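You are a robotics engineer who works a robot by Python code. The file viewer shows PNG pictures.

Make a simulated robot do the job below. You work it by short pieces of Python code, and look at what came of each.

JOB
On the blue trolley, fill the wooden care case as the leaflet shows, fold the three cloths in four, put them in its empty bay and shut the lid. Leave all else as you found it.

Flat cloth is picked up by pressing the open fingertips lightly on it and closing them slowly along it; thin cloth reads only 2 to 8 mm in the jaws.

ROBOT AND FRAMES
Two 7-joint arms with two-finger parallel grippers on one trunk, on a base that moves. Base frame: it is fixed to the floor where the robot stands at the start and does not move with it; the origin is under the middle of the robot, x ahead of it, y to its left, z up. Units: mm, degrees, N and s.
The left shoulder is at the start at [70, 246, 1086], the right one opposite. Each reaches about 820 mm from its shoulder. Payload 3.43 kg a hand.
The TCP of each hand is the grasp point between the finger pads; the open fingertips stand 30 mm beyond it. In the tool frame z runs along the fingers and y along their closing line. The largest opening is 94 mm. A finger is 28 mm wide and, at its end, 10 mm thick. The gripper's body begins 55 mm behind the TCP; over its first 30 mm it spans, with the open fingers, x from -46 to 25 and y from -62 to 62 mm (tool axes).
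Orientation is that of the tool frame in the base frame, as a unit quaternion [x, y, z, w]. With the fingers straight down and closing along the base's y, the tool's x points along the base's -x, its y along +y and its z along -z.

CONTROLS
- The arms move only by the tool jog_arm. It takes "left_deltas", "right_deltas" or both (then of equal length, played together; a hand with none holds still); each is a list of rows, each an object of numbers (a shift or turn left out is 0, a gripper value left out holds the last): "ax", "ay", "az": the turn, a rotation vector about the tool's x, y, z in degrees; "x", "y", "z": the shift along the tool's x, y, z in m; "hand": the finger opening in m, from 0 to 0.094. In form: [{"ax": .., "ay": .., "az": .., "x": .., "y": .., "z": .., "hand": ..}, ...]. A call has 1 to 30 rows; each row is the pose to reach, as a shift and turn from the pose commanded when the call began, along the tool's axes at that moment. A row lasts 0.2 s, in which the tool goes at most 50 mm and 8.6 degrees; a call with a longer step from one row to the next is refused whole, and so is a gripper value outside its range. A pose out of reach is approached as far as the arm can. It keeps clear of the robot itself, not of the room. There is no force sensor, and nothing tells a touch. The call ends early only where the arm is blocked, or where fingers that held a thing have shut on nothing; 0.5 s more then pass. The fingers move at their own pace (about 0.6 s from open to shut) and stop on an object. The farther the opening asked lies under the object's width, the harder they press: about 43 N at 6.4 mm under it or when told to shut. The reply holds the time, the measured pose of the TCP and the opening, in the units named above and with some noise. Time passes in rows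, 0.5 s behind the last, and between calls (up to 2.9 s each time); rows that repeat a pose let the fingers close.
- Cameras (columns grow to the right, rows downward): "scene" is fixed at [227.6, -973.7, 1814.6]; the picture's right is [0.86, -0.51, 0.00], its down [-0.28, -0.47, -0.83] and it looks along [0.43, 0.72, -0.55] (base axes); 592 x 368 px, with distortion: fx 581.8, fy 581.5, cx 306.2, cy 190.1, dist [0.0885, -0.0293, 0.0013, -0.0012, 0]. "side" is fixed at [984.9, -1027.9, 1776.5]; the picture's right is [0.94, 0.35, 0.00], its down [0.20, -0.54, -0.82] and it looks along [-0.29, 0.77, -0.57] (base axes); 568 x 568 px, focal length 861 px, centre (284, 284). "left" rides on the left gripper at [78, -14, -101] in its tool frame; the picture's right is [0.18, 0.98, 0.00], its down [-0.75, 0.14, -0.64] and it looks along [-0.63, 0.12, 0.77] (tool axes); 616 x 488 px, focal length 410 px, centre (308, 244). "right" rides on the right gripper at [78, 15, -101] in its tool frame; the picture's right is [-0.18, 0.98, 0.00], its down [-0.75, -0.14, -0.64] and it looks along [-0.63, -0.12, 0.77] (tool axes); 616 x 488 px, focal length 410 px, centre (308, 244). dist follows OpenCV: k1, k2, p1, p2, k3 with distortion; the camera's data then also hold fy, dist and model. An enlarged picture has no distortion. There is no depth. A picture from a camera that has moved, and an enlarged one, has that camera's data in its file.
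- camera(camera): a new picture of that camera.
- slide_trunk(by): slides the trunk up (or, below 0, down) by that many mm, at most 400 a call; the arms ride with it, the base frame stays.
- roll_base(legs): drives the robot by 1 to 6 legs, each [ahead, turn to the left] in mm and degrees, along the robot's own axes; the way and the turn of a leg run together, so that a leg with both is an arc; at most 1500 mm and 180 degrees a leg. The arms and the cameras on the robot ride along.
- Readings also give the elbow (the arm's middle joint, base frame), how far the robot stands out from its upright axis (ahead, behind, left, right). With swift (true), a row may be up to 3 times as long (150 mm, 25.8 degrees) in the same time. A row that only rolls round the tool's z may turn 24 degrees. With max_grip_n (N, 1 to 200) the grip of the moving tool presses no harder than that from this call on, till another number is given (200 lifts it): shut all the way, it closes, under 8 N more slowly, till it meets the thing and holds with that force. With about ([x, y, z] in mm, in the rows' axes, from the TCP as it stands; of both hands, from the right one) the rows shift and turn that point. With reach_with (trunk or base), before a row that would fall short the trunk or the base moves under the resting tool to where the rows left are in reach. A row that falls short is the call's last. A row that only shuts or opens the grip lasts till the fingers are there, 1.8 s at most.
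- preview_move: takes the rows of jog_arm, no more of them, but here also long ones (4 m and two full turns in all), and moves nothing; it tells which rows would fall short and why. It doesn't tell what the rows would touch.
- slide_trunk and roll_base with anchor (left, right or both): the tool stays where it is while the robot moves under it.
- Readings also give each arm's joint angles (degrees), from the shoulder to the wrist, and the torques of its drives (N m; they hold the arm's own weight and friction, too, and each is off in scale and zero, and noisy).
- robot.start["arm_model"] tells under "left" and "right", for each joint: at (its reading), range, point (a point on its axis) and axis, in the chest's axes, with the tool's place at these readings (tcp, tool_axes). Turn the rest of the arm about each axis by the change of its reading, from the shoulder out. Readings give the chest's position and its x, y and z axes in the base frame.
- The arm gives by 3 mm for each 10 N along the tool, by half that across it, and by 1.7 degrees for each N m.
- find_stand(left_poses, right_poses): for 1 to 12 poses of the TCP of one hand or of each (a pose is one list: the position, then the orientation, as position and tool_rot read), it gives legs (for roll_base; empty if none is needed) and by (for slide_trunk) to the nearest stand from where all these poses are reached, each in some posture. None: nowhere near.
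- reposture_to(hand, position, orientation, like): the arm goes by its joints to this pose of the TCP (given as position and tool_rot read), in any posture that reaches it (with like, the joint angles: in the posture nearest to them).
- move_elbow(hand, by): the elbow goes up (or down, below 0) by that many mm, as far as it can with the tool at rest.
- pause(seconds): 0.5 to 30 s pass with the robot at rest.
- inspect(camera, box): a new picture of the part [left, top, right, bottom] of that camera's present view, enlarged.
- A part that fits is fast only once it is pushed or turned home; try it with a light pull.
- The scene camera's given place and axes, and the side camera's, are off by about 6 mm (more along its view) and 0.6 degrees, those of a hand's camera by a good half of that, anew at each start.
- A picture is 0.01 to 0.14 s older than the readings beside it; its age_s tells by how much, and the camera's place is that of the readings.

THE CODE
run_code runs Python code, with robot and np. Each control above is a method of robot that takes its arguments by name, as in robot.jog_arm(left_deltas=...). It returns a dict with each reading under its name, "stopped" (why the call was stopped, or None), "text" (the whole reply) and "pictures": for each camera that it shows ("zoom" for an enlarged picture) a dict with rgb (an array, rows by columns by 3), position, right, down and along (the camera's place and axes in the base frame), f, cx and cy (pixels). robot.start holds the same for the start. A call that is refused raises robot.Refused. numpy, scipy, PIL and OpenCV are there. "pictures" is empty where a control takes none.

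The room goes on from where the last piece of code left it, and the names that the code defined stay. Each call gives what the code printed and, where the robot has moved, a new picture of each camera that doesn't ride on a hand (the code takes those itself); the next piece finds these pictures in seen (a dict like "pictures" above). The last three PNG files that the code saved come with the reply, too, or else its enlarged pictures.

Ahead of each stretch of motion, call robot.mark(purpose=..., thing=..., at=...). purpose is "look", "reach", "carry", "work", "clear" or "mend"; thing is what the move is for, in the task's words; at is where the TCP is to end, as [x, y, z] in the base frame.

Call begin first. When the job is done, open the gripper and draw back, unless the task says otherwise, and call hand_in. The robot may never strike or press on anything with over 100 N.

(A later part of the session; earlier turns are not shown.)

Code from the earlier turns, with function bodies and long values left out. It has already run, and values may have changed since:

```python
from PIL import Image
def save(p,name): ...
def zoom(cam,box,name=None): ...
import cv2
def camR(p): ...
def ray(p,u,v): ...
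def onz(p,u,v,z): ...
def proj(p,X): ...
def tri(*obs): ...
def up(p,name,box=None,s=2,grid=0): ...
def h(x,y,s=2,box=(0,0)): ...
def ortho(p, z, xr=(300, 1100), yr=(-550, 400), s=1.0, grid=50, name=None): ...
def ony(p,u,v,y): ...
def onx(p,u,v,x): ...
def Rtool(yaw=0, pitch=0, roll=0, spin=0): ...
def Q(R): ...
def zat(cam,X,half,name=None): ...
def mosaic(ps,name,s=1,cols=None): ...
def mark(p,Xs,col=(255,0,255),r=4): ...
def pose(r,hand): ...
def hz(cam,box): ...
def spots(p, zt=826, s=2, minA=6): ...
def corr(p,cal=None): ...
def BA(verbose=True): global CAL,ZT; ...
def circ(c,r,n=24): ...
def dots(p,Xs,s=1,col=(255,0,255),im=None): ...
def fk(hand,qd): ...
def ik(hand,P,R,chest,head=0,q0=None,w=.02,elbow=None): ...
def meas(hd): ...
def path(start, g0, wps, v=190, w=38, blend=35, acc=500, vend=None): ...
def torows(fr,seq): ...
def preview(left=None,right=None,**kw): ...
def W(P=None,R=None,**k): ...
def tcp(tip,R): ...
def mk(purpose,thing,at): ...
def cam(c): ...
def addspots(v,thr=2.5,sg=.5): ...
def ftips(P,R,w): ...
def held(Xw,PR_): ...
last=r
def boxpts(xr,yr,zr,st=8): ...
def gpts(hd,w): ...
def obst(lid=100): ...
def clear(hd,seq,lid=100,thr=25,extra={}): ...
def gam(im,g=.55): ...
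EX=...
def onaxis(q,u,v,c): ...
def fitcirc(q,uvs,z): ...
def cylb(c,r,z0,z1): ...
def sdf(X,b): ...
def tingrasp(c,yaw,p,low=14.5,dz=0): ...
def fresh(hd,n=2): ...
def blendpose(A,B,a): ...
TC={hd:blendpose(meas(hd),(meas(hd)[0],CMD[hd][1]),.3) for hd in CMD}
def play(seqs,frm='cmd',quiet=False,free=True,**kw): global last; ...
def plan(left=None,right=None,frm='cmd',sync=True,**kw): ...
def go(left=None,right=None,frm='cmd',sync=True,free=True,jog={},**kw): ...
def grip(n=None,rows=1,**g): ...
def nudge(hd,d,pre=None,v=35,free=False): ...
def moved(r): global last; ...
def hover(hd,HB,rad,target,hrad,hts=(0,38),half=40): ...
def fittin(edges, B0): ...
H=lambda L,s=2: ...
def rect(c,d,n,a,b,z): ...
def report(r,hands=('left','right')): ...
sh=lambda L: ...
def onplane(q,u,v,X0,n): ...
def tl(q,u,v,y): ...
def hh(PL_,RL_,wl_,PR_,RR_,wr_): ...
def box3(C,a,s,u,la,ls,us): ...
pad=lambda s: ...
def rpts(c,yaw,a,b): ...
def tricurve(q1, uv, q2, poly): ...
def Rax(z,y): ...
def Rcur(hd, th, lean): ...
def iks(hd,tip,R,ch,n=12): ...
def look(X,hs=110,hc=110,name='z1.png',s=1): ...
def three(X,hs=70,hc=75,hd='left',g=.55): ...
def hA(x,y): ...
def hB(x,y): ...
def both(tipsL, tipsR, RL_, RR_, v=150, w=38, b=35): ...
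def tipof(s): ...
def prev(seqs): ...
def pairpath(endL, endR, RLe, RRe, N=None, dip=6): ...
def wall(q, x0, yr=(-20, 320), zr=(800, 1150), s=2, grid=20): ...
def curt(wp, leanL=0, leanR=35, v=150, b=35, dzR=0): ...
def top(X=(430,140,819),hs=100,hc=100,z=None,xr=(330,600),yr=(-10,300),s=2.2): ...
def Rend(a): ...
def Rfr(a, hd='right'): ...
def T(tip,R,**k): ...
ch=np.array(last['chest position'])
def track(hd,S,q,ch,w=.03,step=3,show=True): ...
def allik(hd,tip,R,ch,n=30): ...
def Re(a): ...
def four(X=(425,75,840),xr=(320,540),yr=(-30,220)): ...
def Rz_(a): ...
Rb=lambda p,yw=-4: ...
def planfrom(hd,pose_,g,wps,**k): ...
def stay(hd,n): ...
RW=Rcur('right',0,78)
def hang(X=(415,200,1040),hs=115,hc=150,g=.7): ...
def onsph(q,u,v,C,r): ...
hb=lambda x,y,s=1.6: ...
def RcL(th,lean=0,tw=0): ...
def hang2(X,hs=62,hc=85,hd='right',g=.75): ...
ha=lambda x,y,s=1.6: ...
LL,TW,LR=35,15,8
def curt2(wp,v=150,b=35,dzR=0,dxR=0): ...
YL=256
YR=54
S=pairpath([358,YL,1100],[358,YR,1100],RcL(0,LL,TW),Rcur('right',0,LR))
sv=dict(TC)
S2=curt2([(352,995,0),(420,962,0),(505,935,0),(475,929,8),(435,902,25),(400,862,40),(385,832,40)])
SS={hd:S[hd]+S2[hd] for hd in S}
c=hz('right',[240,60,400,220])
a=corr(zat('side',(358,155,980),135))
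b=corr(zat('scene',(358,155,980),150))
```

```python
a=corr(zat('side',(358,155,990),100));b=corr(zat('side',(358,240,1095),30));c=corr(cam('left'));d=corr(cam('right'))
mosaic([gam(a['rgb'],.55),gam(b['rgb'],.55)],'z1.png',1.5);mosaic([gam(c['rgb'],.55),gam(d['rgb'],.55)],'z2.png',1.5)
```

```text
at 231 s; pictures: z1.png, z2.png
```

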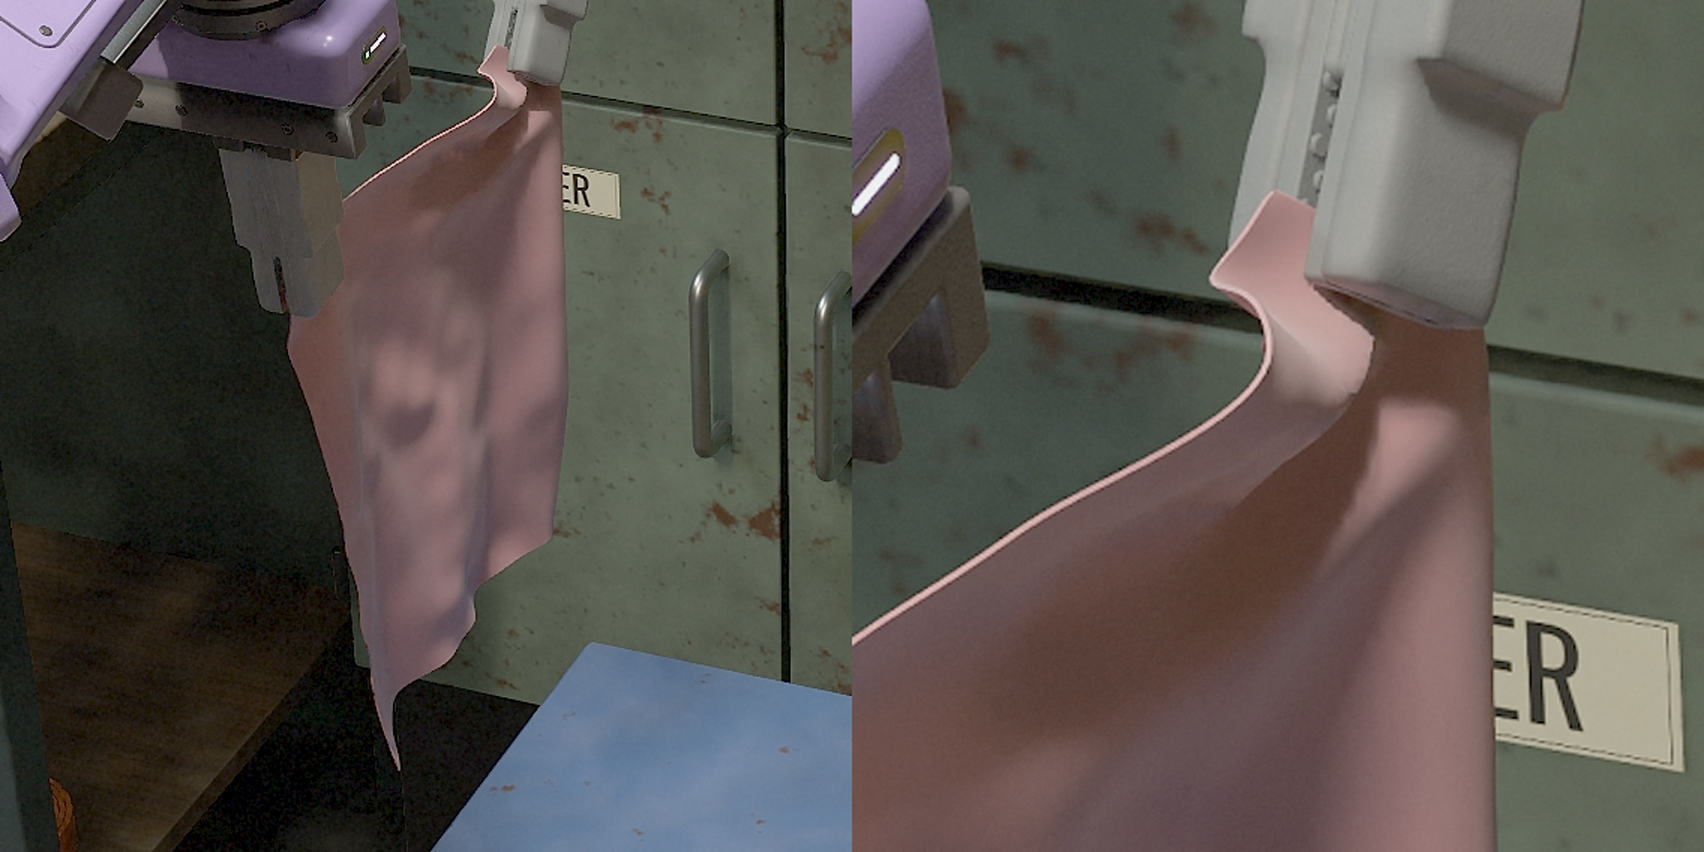

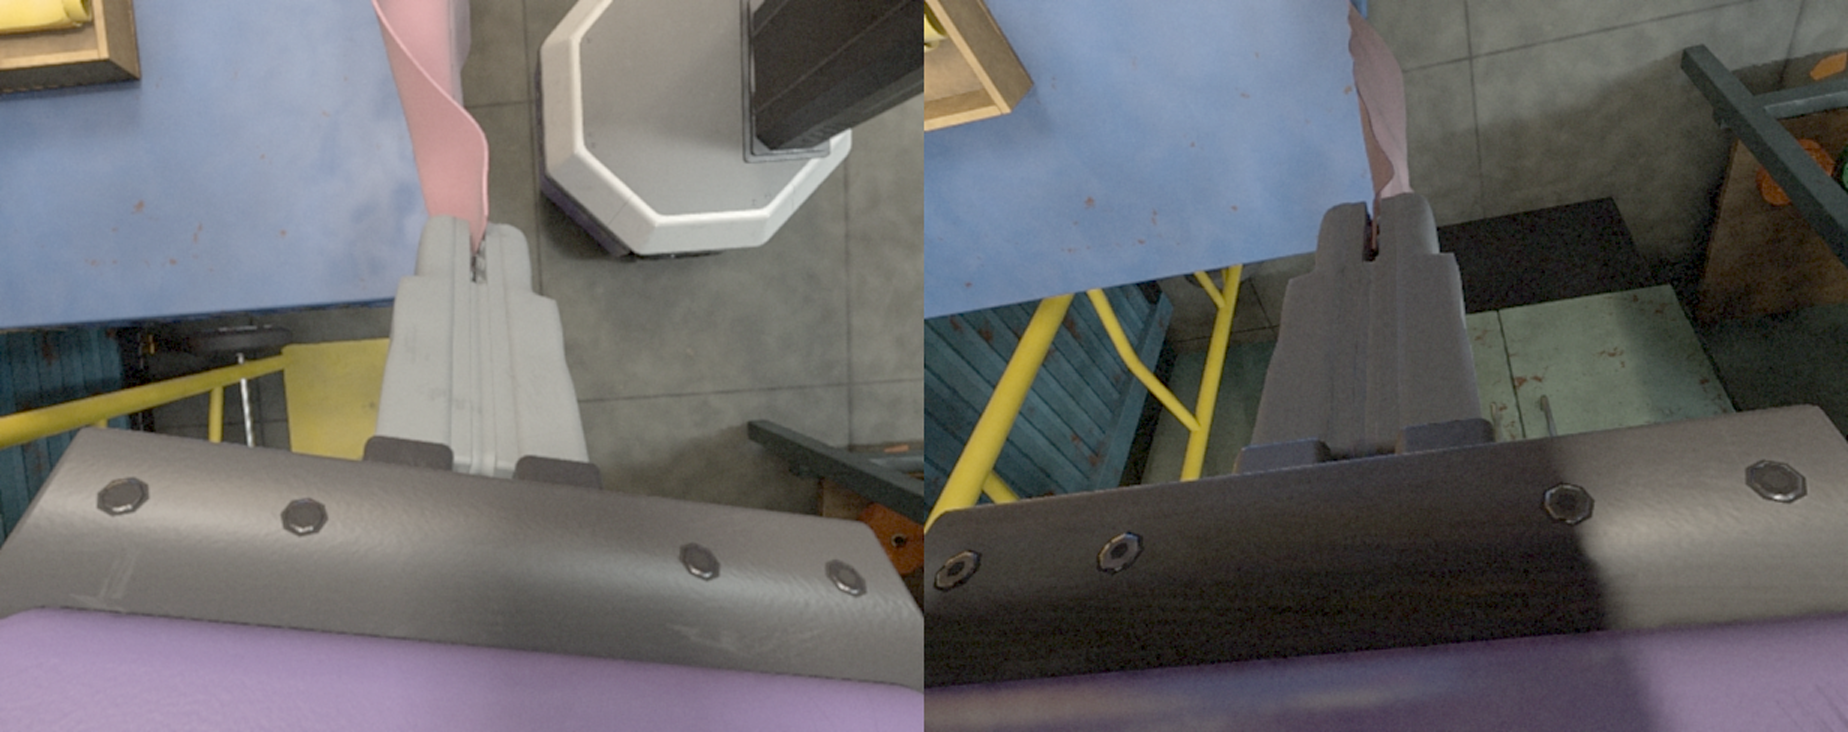

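```python
YL=256;YR=51
S=curt2([(352,995,0),(420,962,0),(503,935,0)]);prev(S)
for hd in S: clear(hd,S[hd],extra=EX)
mk('work','pink cloth',S['right'][-1][0])
r=play(S)
a,b=top((440,150,850),100,105)
```

```text
11 rows: every row is in reach
left 11 rows; near: {}
right 11 rows; near: {}
left at [503.  274.  959.8] err [0.  0.8 0.2] rot err [ 0.1  0.  -0.1] w 1.9 elbow [203.0, 434.0, 1258.0] q [124.4, 61.9, 30.8, 89.1, -13.1, -70.5, 90.0]
right at [502.7  46.5 964.8] err [-0.3 -0.3  0.1] rot err [-0.1 -0.1 -0.2] w 1.6 elbow [348.0, -278.0, 1148.0] q [80.3, -0.1, 95.8, 68.4, -66.6, -101.8, 9.2]
t 234.1 chest [-7.1, -59.7, 1194.0] stopped None
   NOTE ["left joints allow a turn about the tool's z of: [280.0, -120.0]", "right joints allow a turn about the tool's z of: [200.0, -180.0]"]
at 234 s; pictures: scene, side, z1.png, z2.png
```

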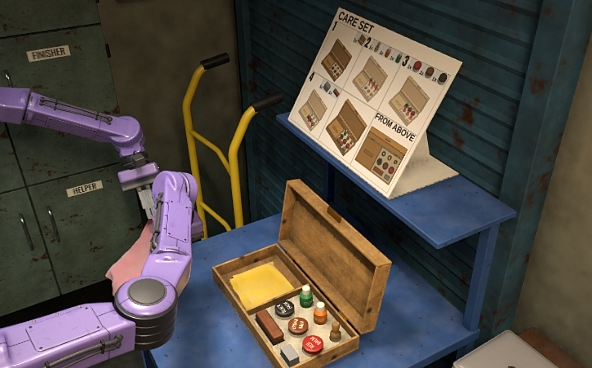

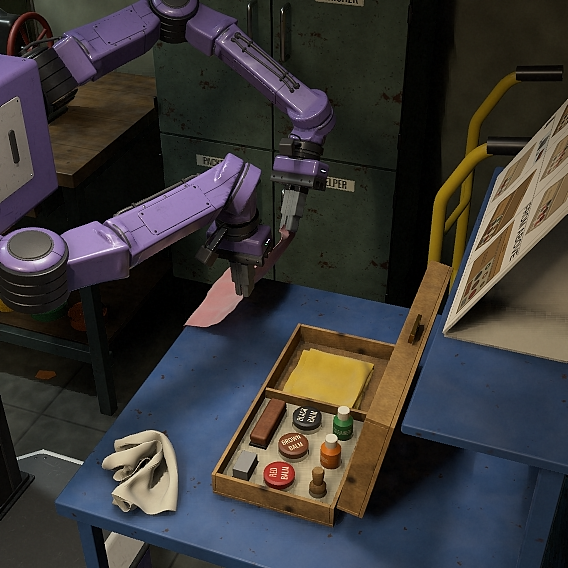

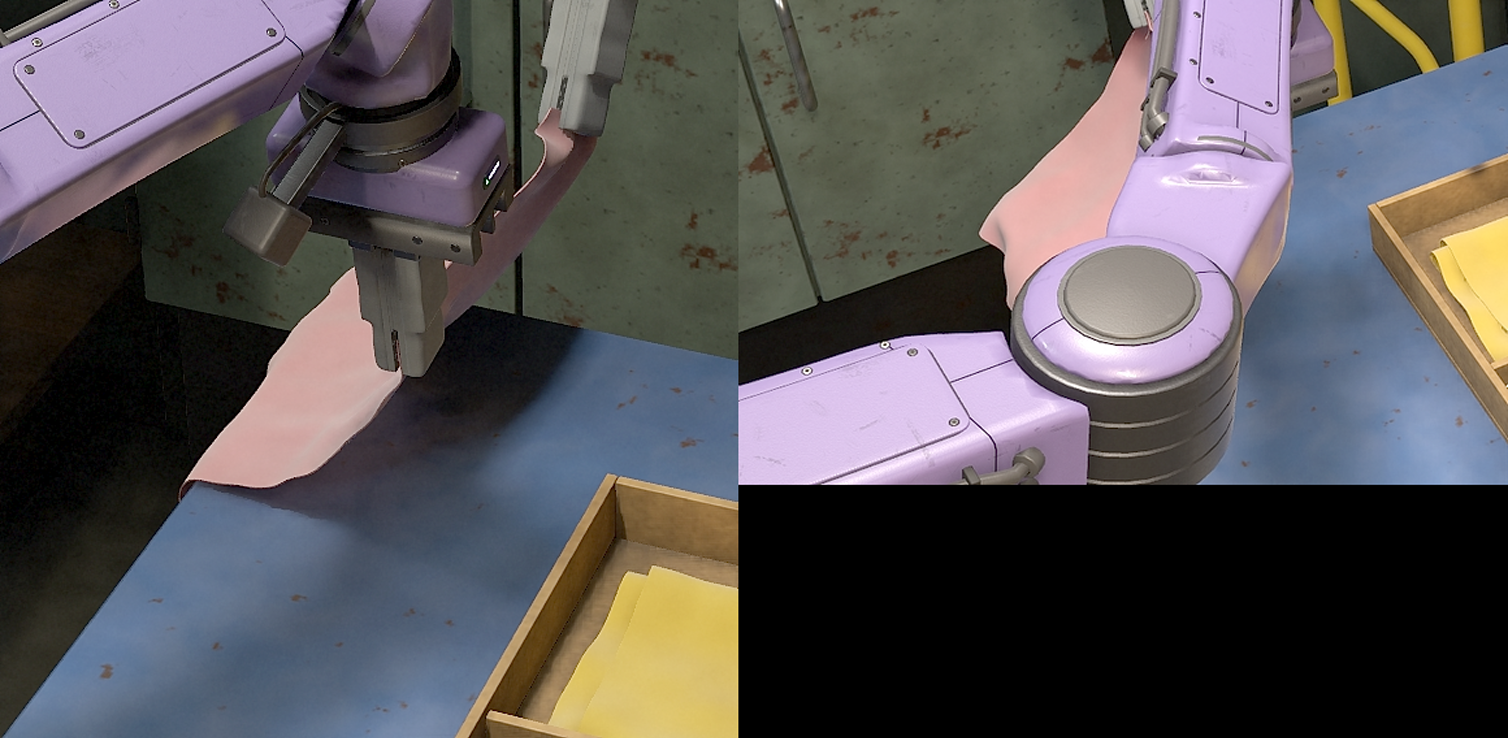

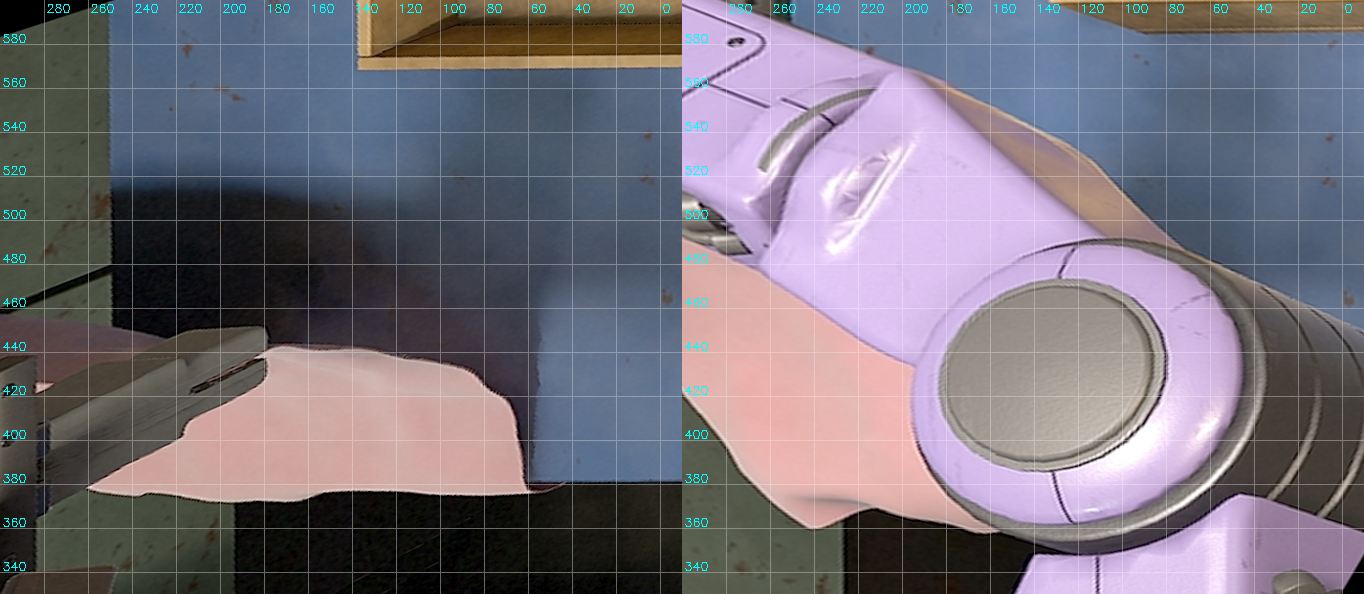

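```python
a=corr(zat('side',(400,120,830),55));b=corr(zat('scene',(390,230,830),50));c=corr(cam('left'));d=corr(cam('right'))
mosaic([gam(a['rgb'],.65),gam(b['rgb'],.9)],'z1.png',1.5);mosaic([gam(c['rgb'],.55),gam(d['rgb'],.55)],'z2.png',1.5)
mosaic([gam(ortho(q_,820.5,(330,600),(-10,300),2.2,grid=20),.6) for q_ in(c,d)],'z3.png')
```

```text
at 235 s; pictures: z1.png, z2.png, z3.png
```

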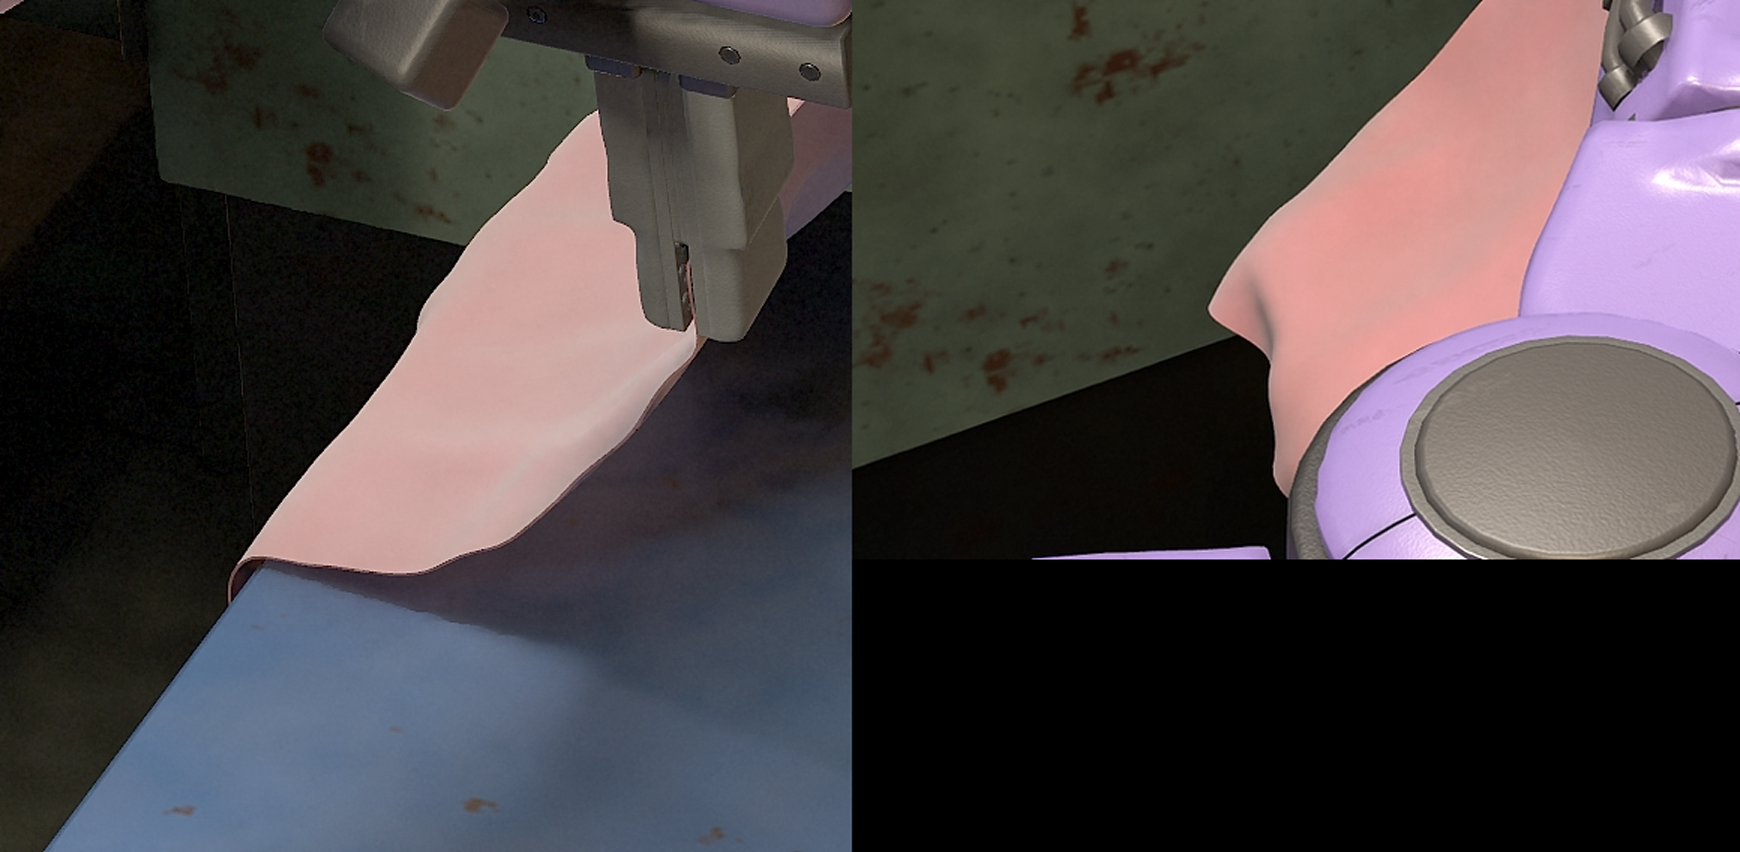

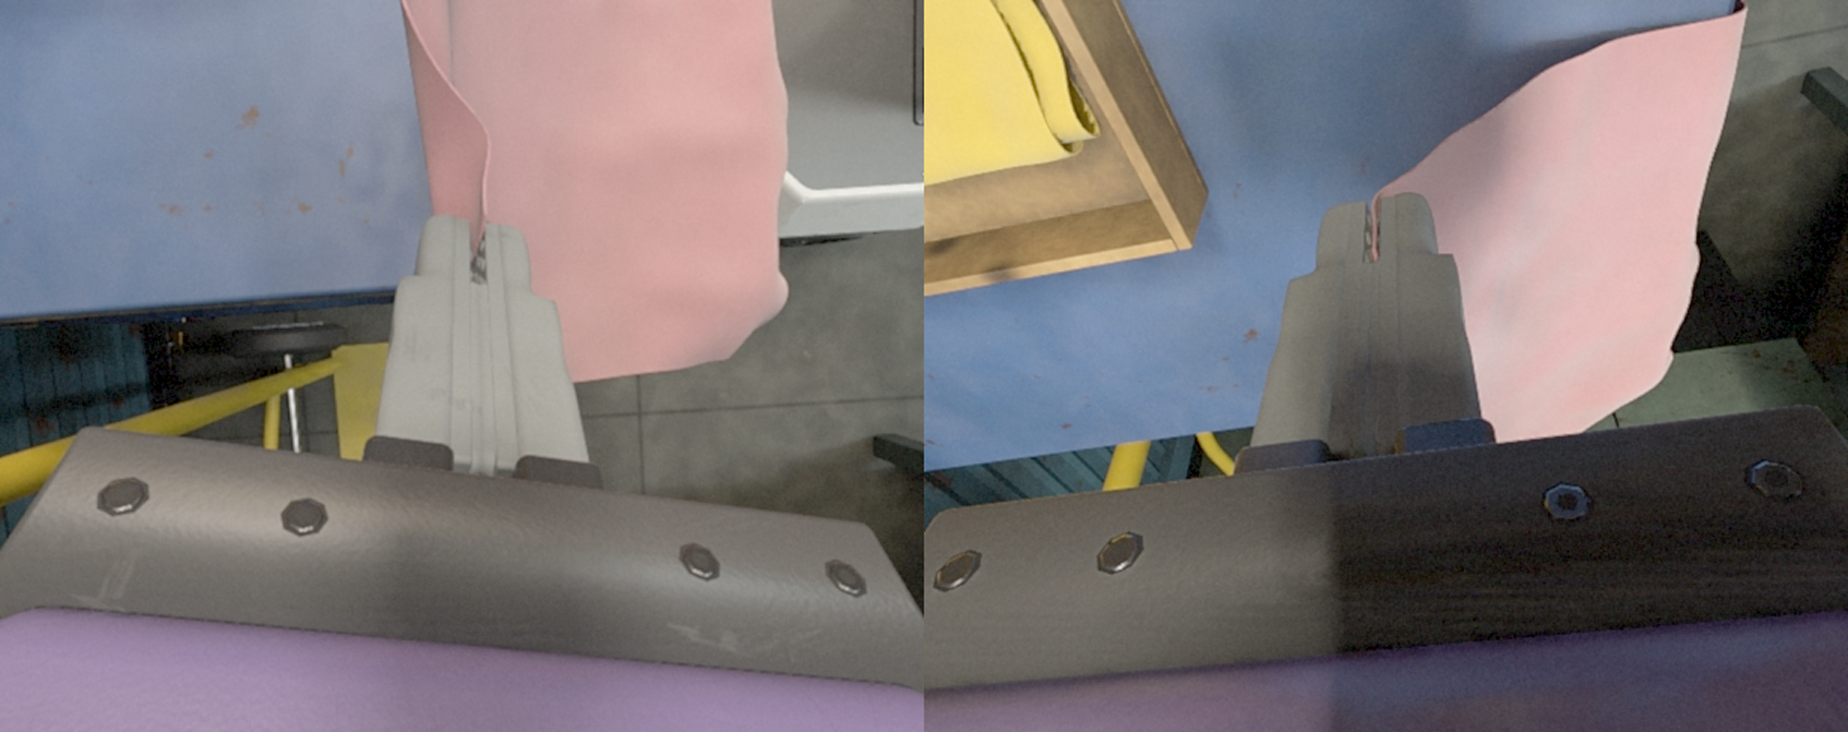

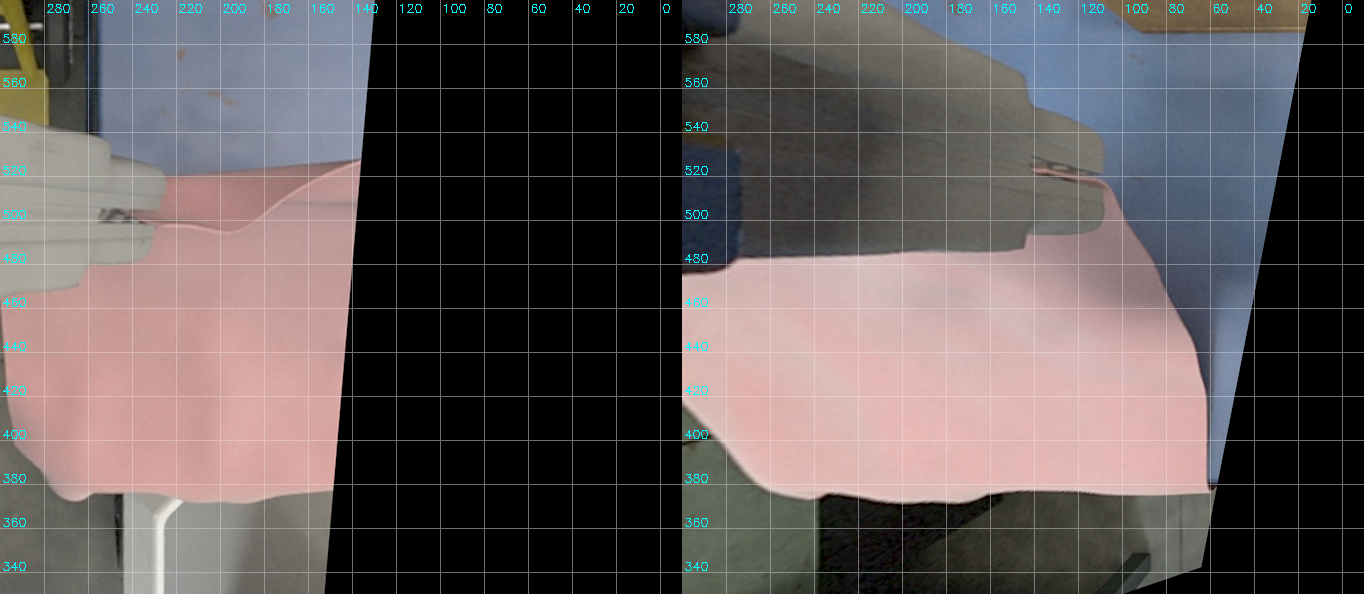

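```python
def two(wl,wr,v=150,b=35):
    return both([w_[:3] for w_ in wl],[w_[:3] for w_ in wr],[RcL(w_[3],LL,TW) for w_ in wl],[Rcur('right',w_[3],LR) for w_ in wr],v=v,b=b)
S=two([(509,250,932,0)],[(526,46,937,0)],v=60);prev(S)
mk('work','pink cloth',S['right'][-1][0])
r=play(S)
def lay(X=(420,150,830),xr=(330,560),yr=(0,320)):
    a=corr(zat('side',X,85));b=corr(zat('scene',X,90));c=corr(cam('left'));d=corr(cam('right'))
    mosaic([gam(a['rgb'],.65),gam(b['rgb'],.9)],'z1.png',1.3)
    o=[gam(ortho(q_,820.5,xr,yr,2.2,grid=20),.6) for q_ in(a,b,c,d)]
    Image.fromarray(np.vstack([np.hstack(o[:2]),np.hstack(o[2:])])).save('z2.png');return a,b,c,d
a,b,c,d=lay()
```

```text
3 rows: every row is in reach
left at [508.9 267.1 956.8] err [-0.1 -0.1  0.2] rot err [-0. -0.  0.] w 1.9 elbow [211.0, 429.0, 1258.0] q [122.9, 60.3, 31.6, 88.3, -12.2, -69.5, 89.5]
right at [526.9  42.  966.9] err [0.9 0.2 0.2] rot err [-0.1  0.  -0.2] w 1.6 elbow [347.0, -269.0, 1153.0] q [81.1, -2.0, 96.2, 61.6, -65.8, -101.6, 4.3]
t 235.7 chest [-6.8, -59.8, 1194.0] stopped None
   NOTE ["left joints allow a turn about the tool's z of: [280.0, -120.0]", "right joints allow a turn about the tool's z of: [200.0, -180.0]"]
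at 236 s; pictures: scene, side, z1.png, z2.png
```

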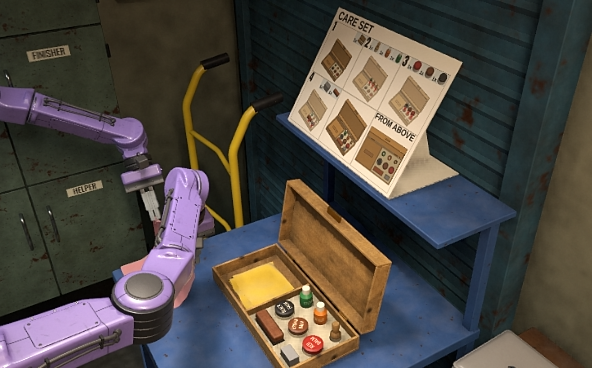

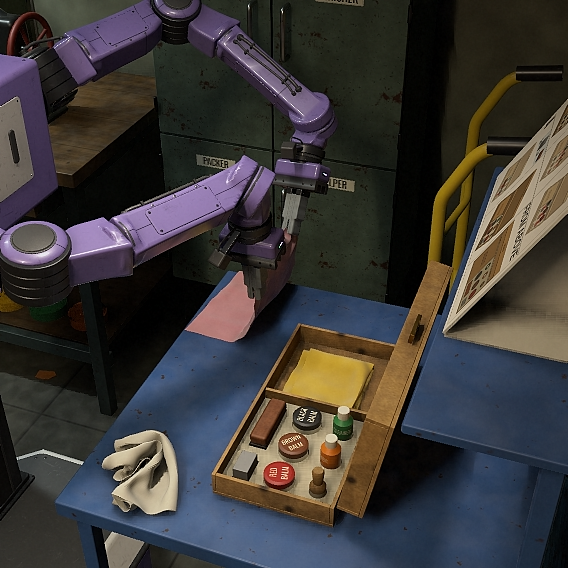

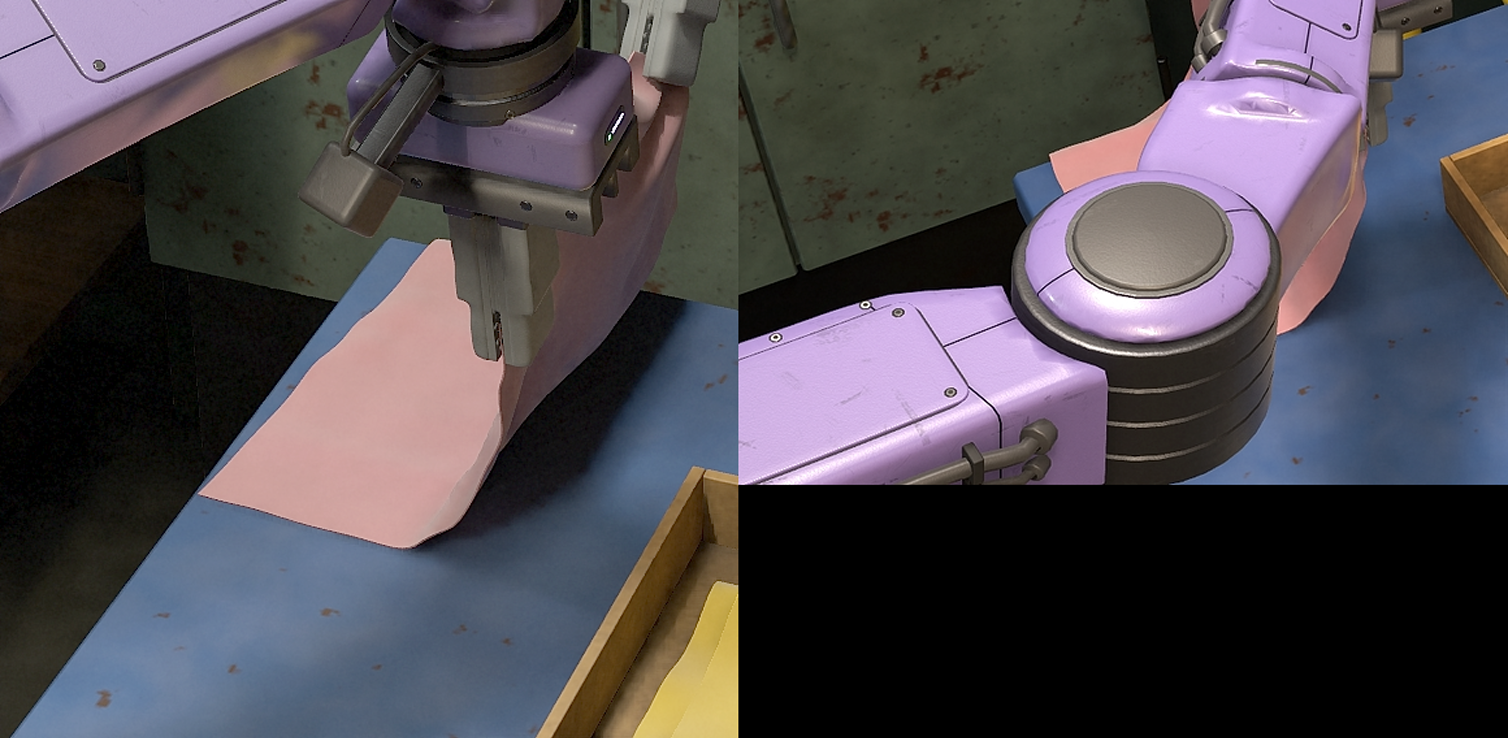

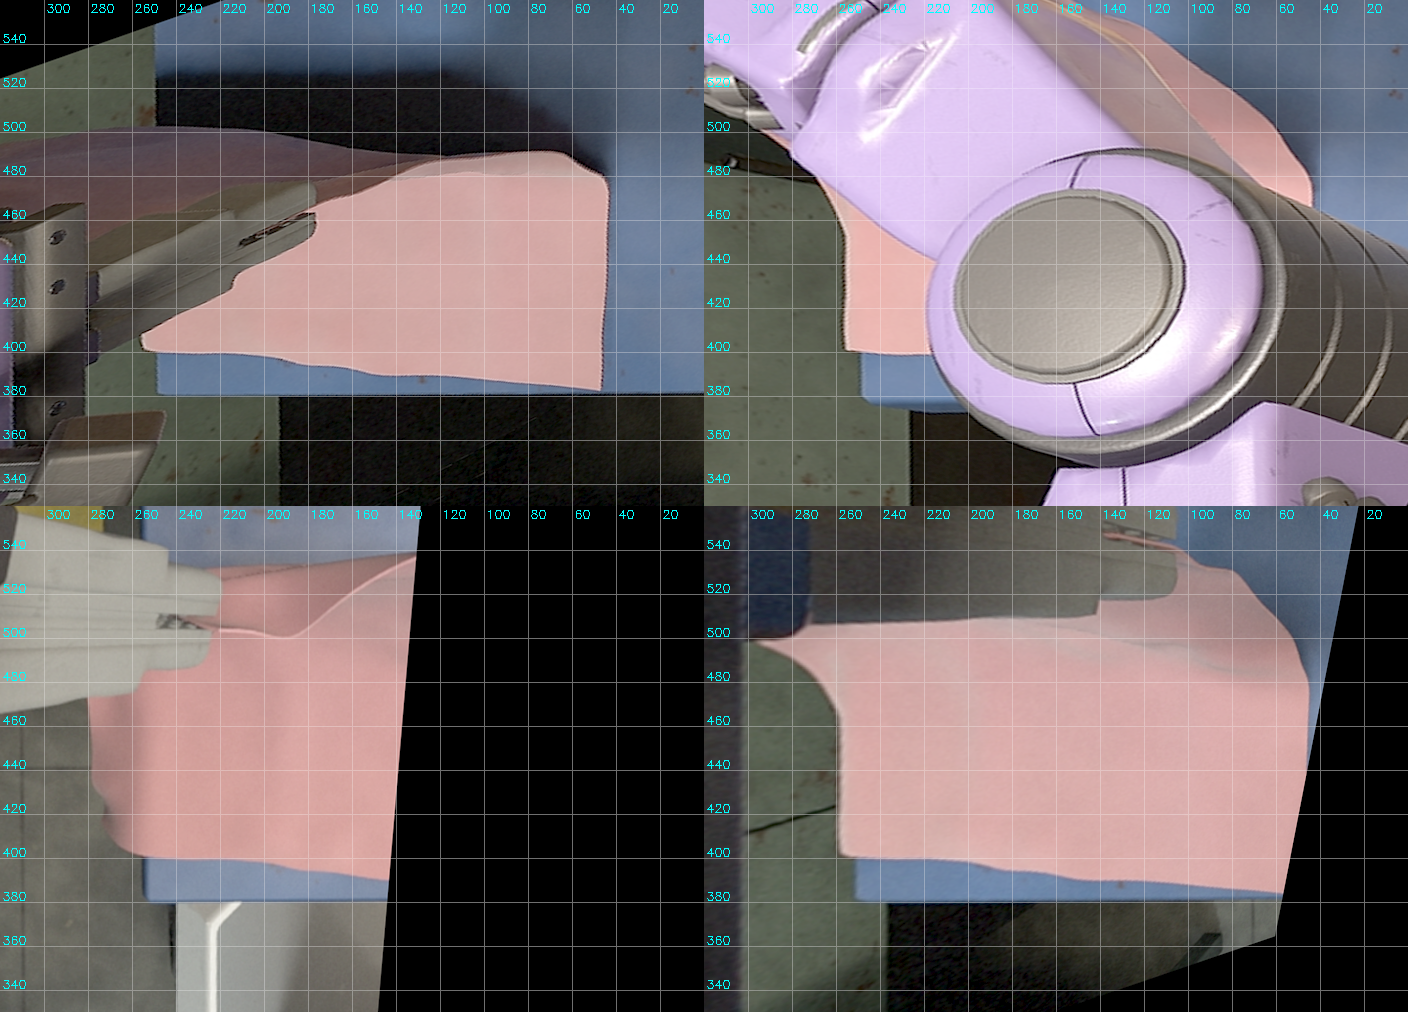

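```python
S=two([(492,254,926,8),(468,258,900,25),(444,262,863,38),(430,263,835,40)],[(497,50,930,8),(462,54,903,25),(428,58,864,38),(410,59,835,40)],v=110,b=20);prev(S)
for hd in S: clear(hd,S[hd],extra=EX)
mk('work','pink cloth',S['right'][-1][0])
r=play(S)
a,b,c,d=lay()
```

```text
9 rows: every row is in reach
left 9 rows; near: {('fing', 'table'): (12.1, 8)}
right 9 rows; near: {('fing', 'table'): (7.8, 8)}
left at [414.3 280.6 853.9] err [0.1 0.4 0.1] rot err [ 0.1 -0.   0.2] w 1.9 elbow [13.0, 459.0, 1106.0] q [133.4, 111.6, 17.2, 114.3, -60.8, -35.9, 55.5]
right at [390.8  55.3 857.7] err [-0.1  0.5 -0.1] rot err [0.1 0.  0.1] w 1.6 elbow [337.0, -285.0, 1102.0] q [73.5, 1.0, 69.8, 102.4, -122.6, -97.5, 52.8]
t 238.2 chest [-7.0, -59.7, 1193.7] stopped None
   NOTE ["left joints allow a turn about the tool's z of: [240.0, -140.0]", "right joints allow a turn about the tool's z of: [160.0, -210.0]"]
at 238 s; pictures: scene, side, z1.png, z2.png
```

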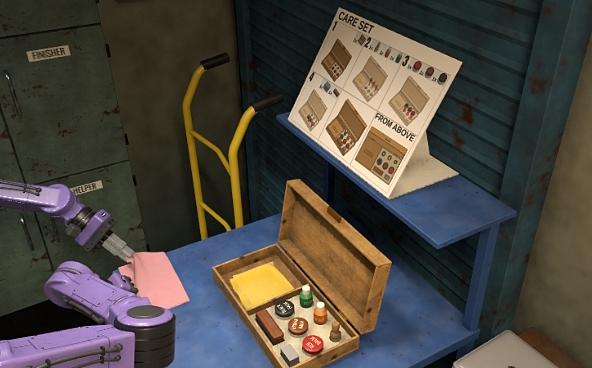

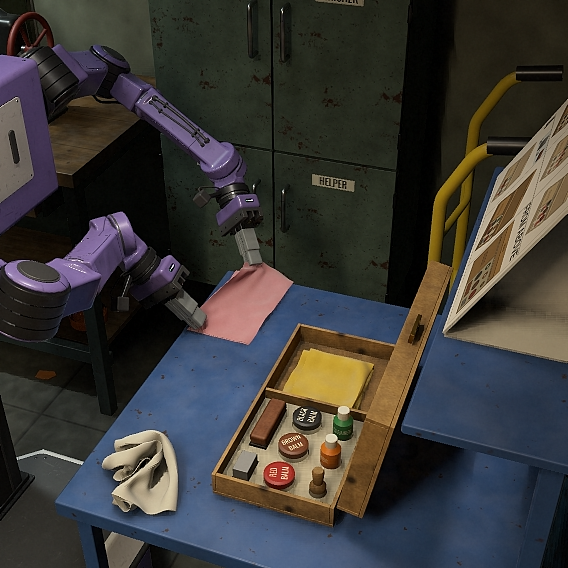

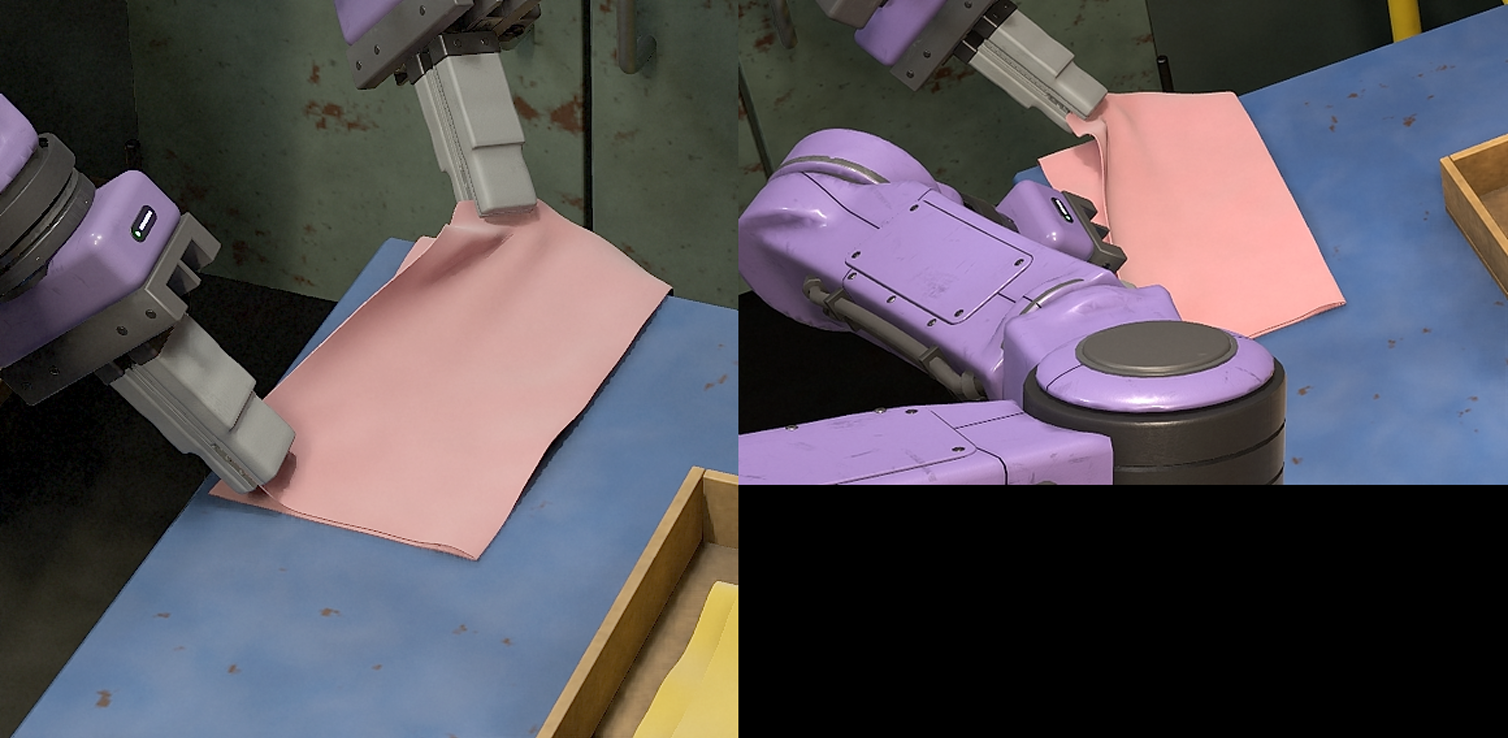

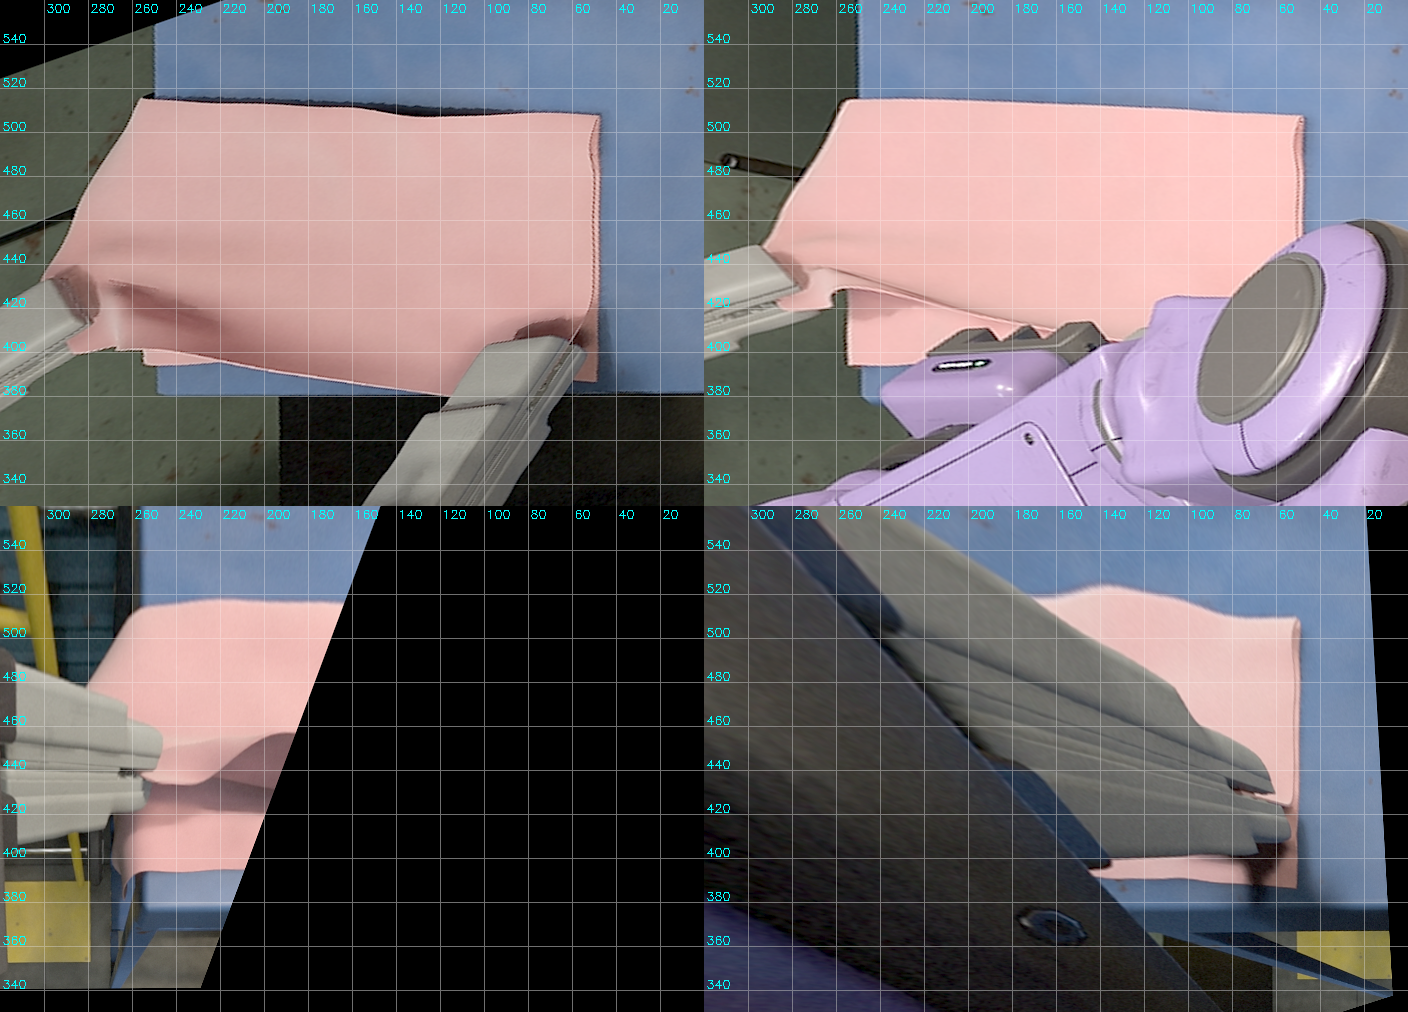

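```python
S=two([(427,262,831,40),(413,253,829,40),(399,245,829,40)],[(409,59,827,40),(398,50,826.7,40),(387,41,826.7,40)],v=45,b=2);prev(S)
for hd in S: clear(hd,S[hd],extra=EX)
mk('work','pink cloth',S['right'][-1][0])
r=play(S,free=False)
a,b,c,d=lay()
```

```text
5 rows: every row is in reach
left 5 rows; near: {('fing', 'table'): (1.6, 4)}
right 5 rows; near: {('fing', 'table'): (-0.5, 4)}
left at [383.  263.2 850. ] err [-0.2  1.   2.2] rot err [ 0.1 -0.3  0.3] w 1.9 elbow [-14.0, 451.0, 1104.0] q [125.3, 116.0, 21.9, 120.2, -67.0, -33.9, 56.9]
right at [368.   37.1 851.5] err [0.1 0.3 2. ] rot err [ 0.3 -0.3  0.1] w 1.6 elbow [336.0, -298.0, 1096.0] q [72.4, 3.5, 67.9, 107.8, -124.3, -100.8, 57.1]
t 239.6 chest [-7.8, -60.0, 1194.0] stopped None
   NOTE ["left joints allow a turn about the tool's z of: [240.0, -210.0]", "right joints allow a turn about the tool's z of: [160.0, -200.0]"]
at 240 s; pictures: scene, side, z1.png, z2.png
```

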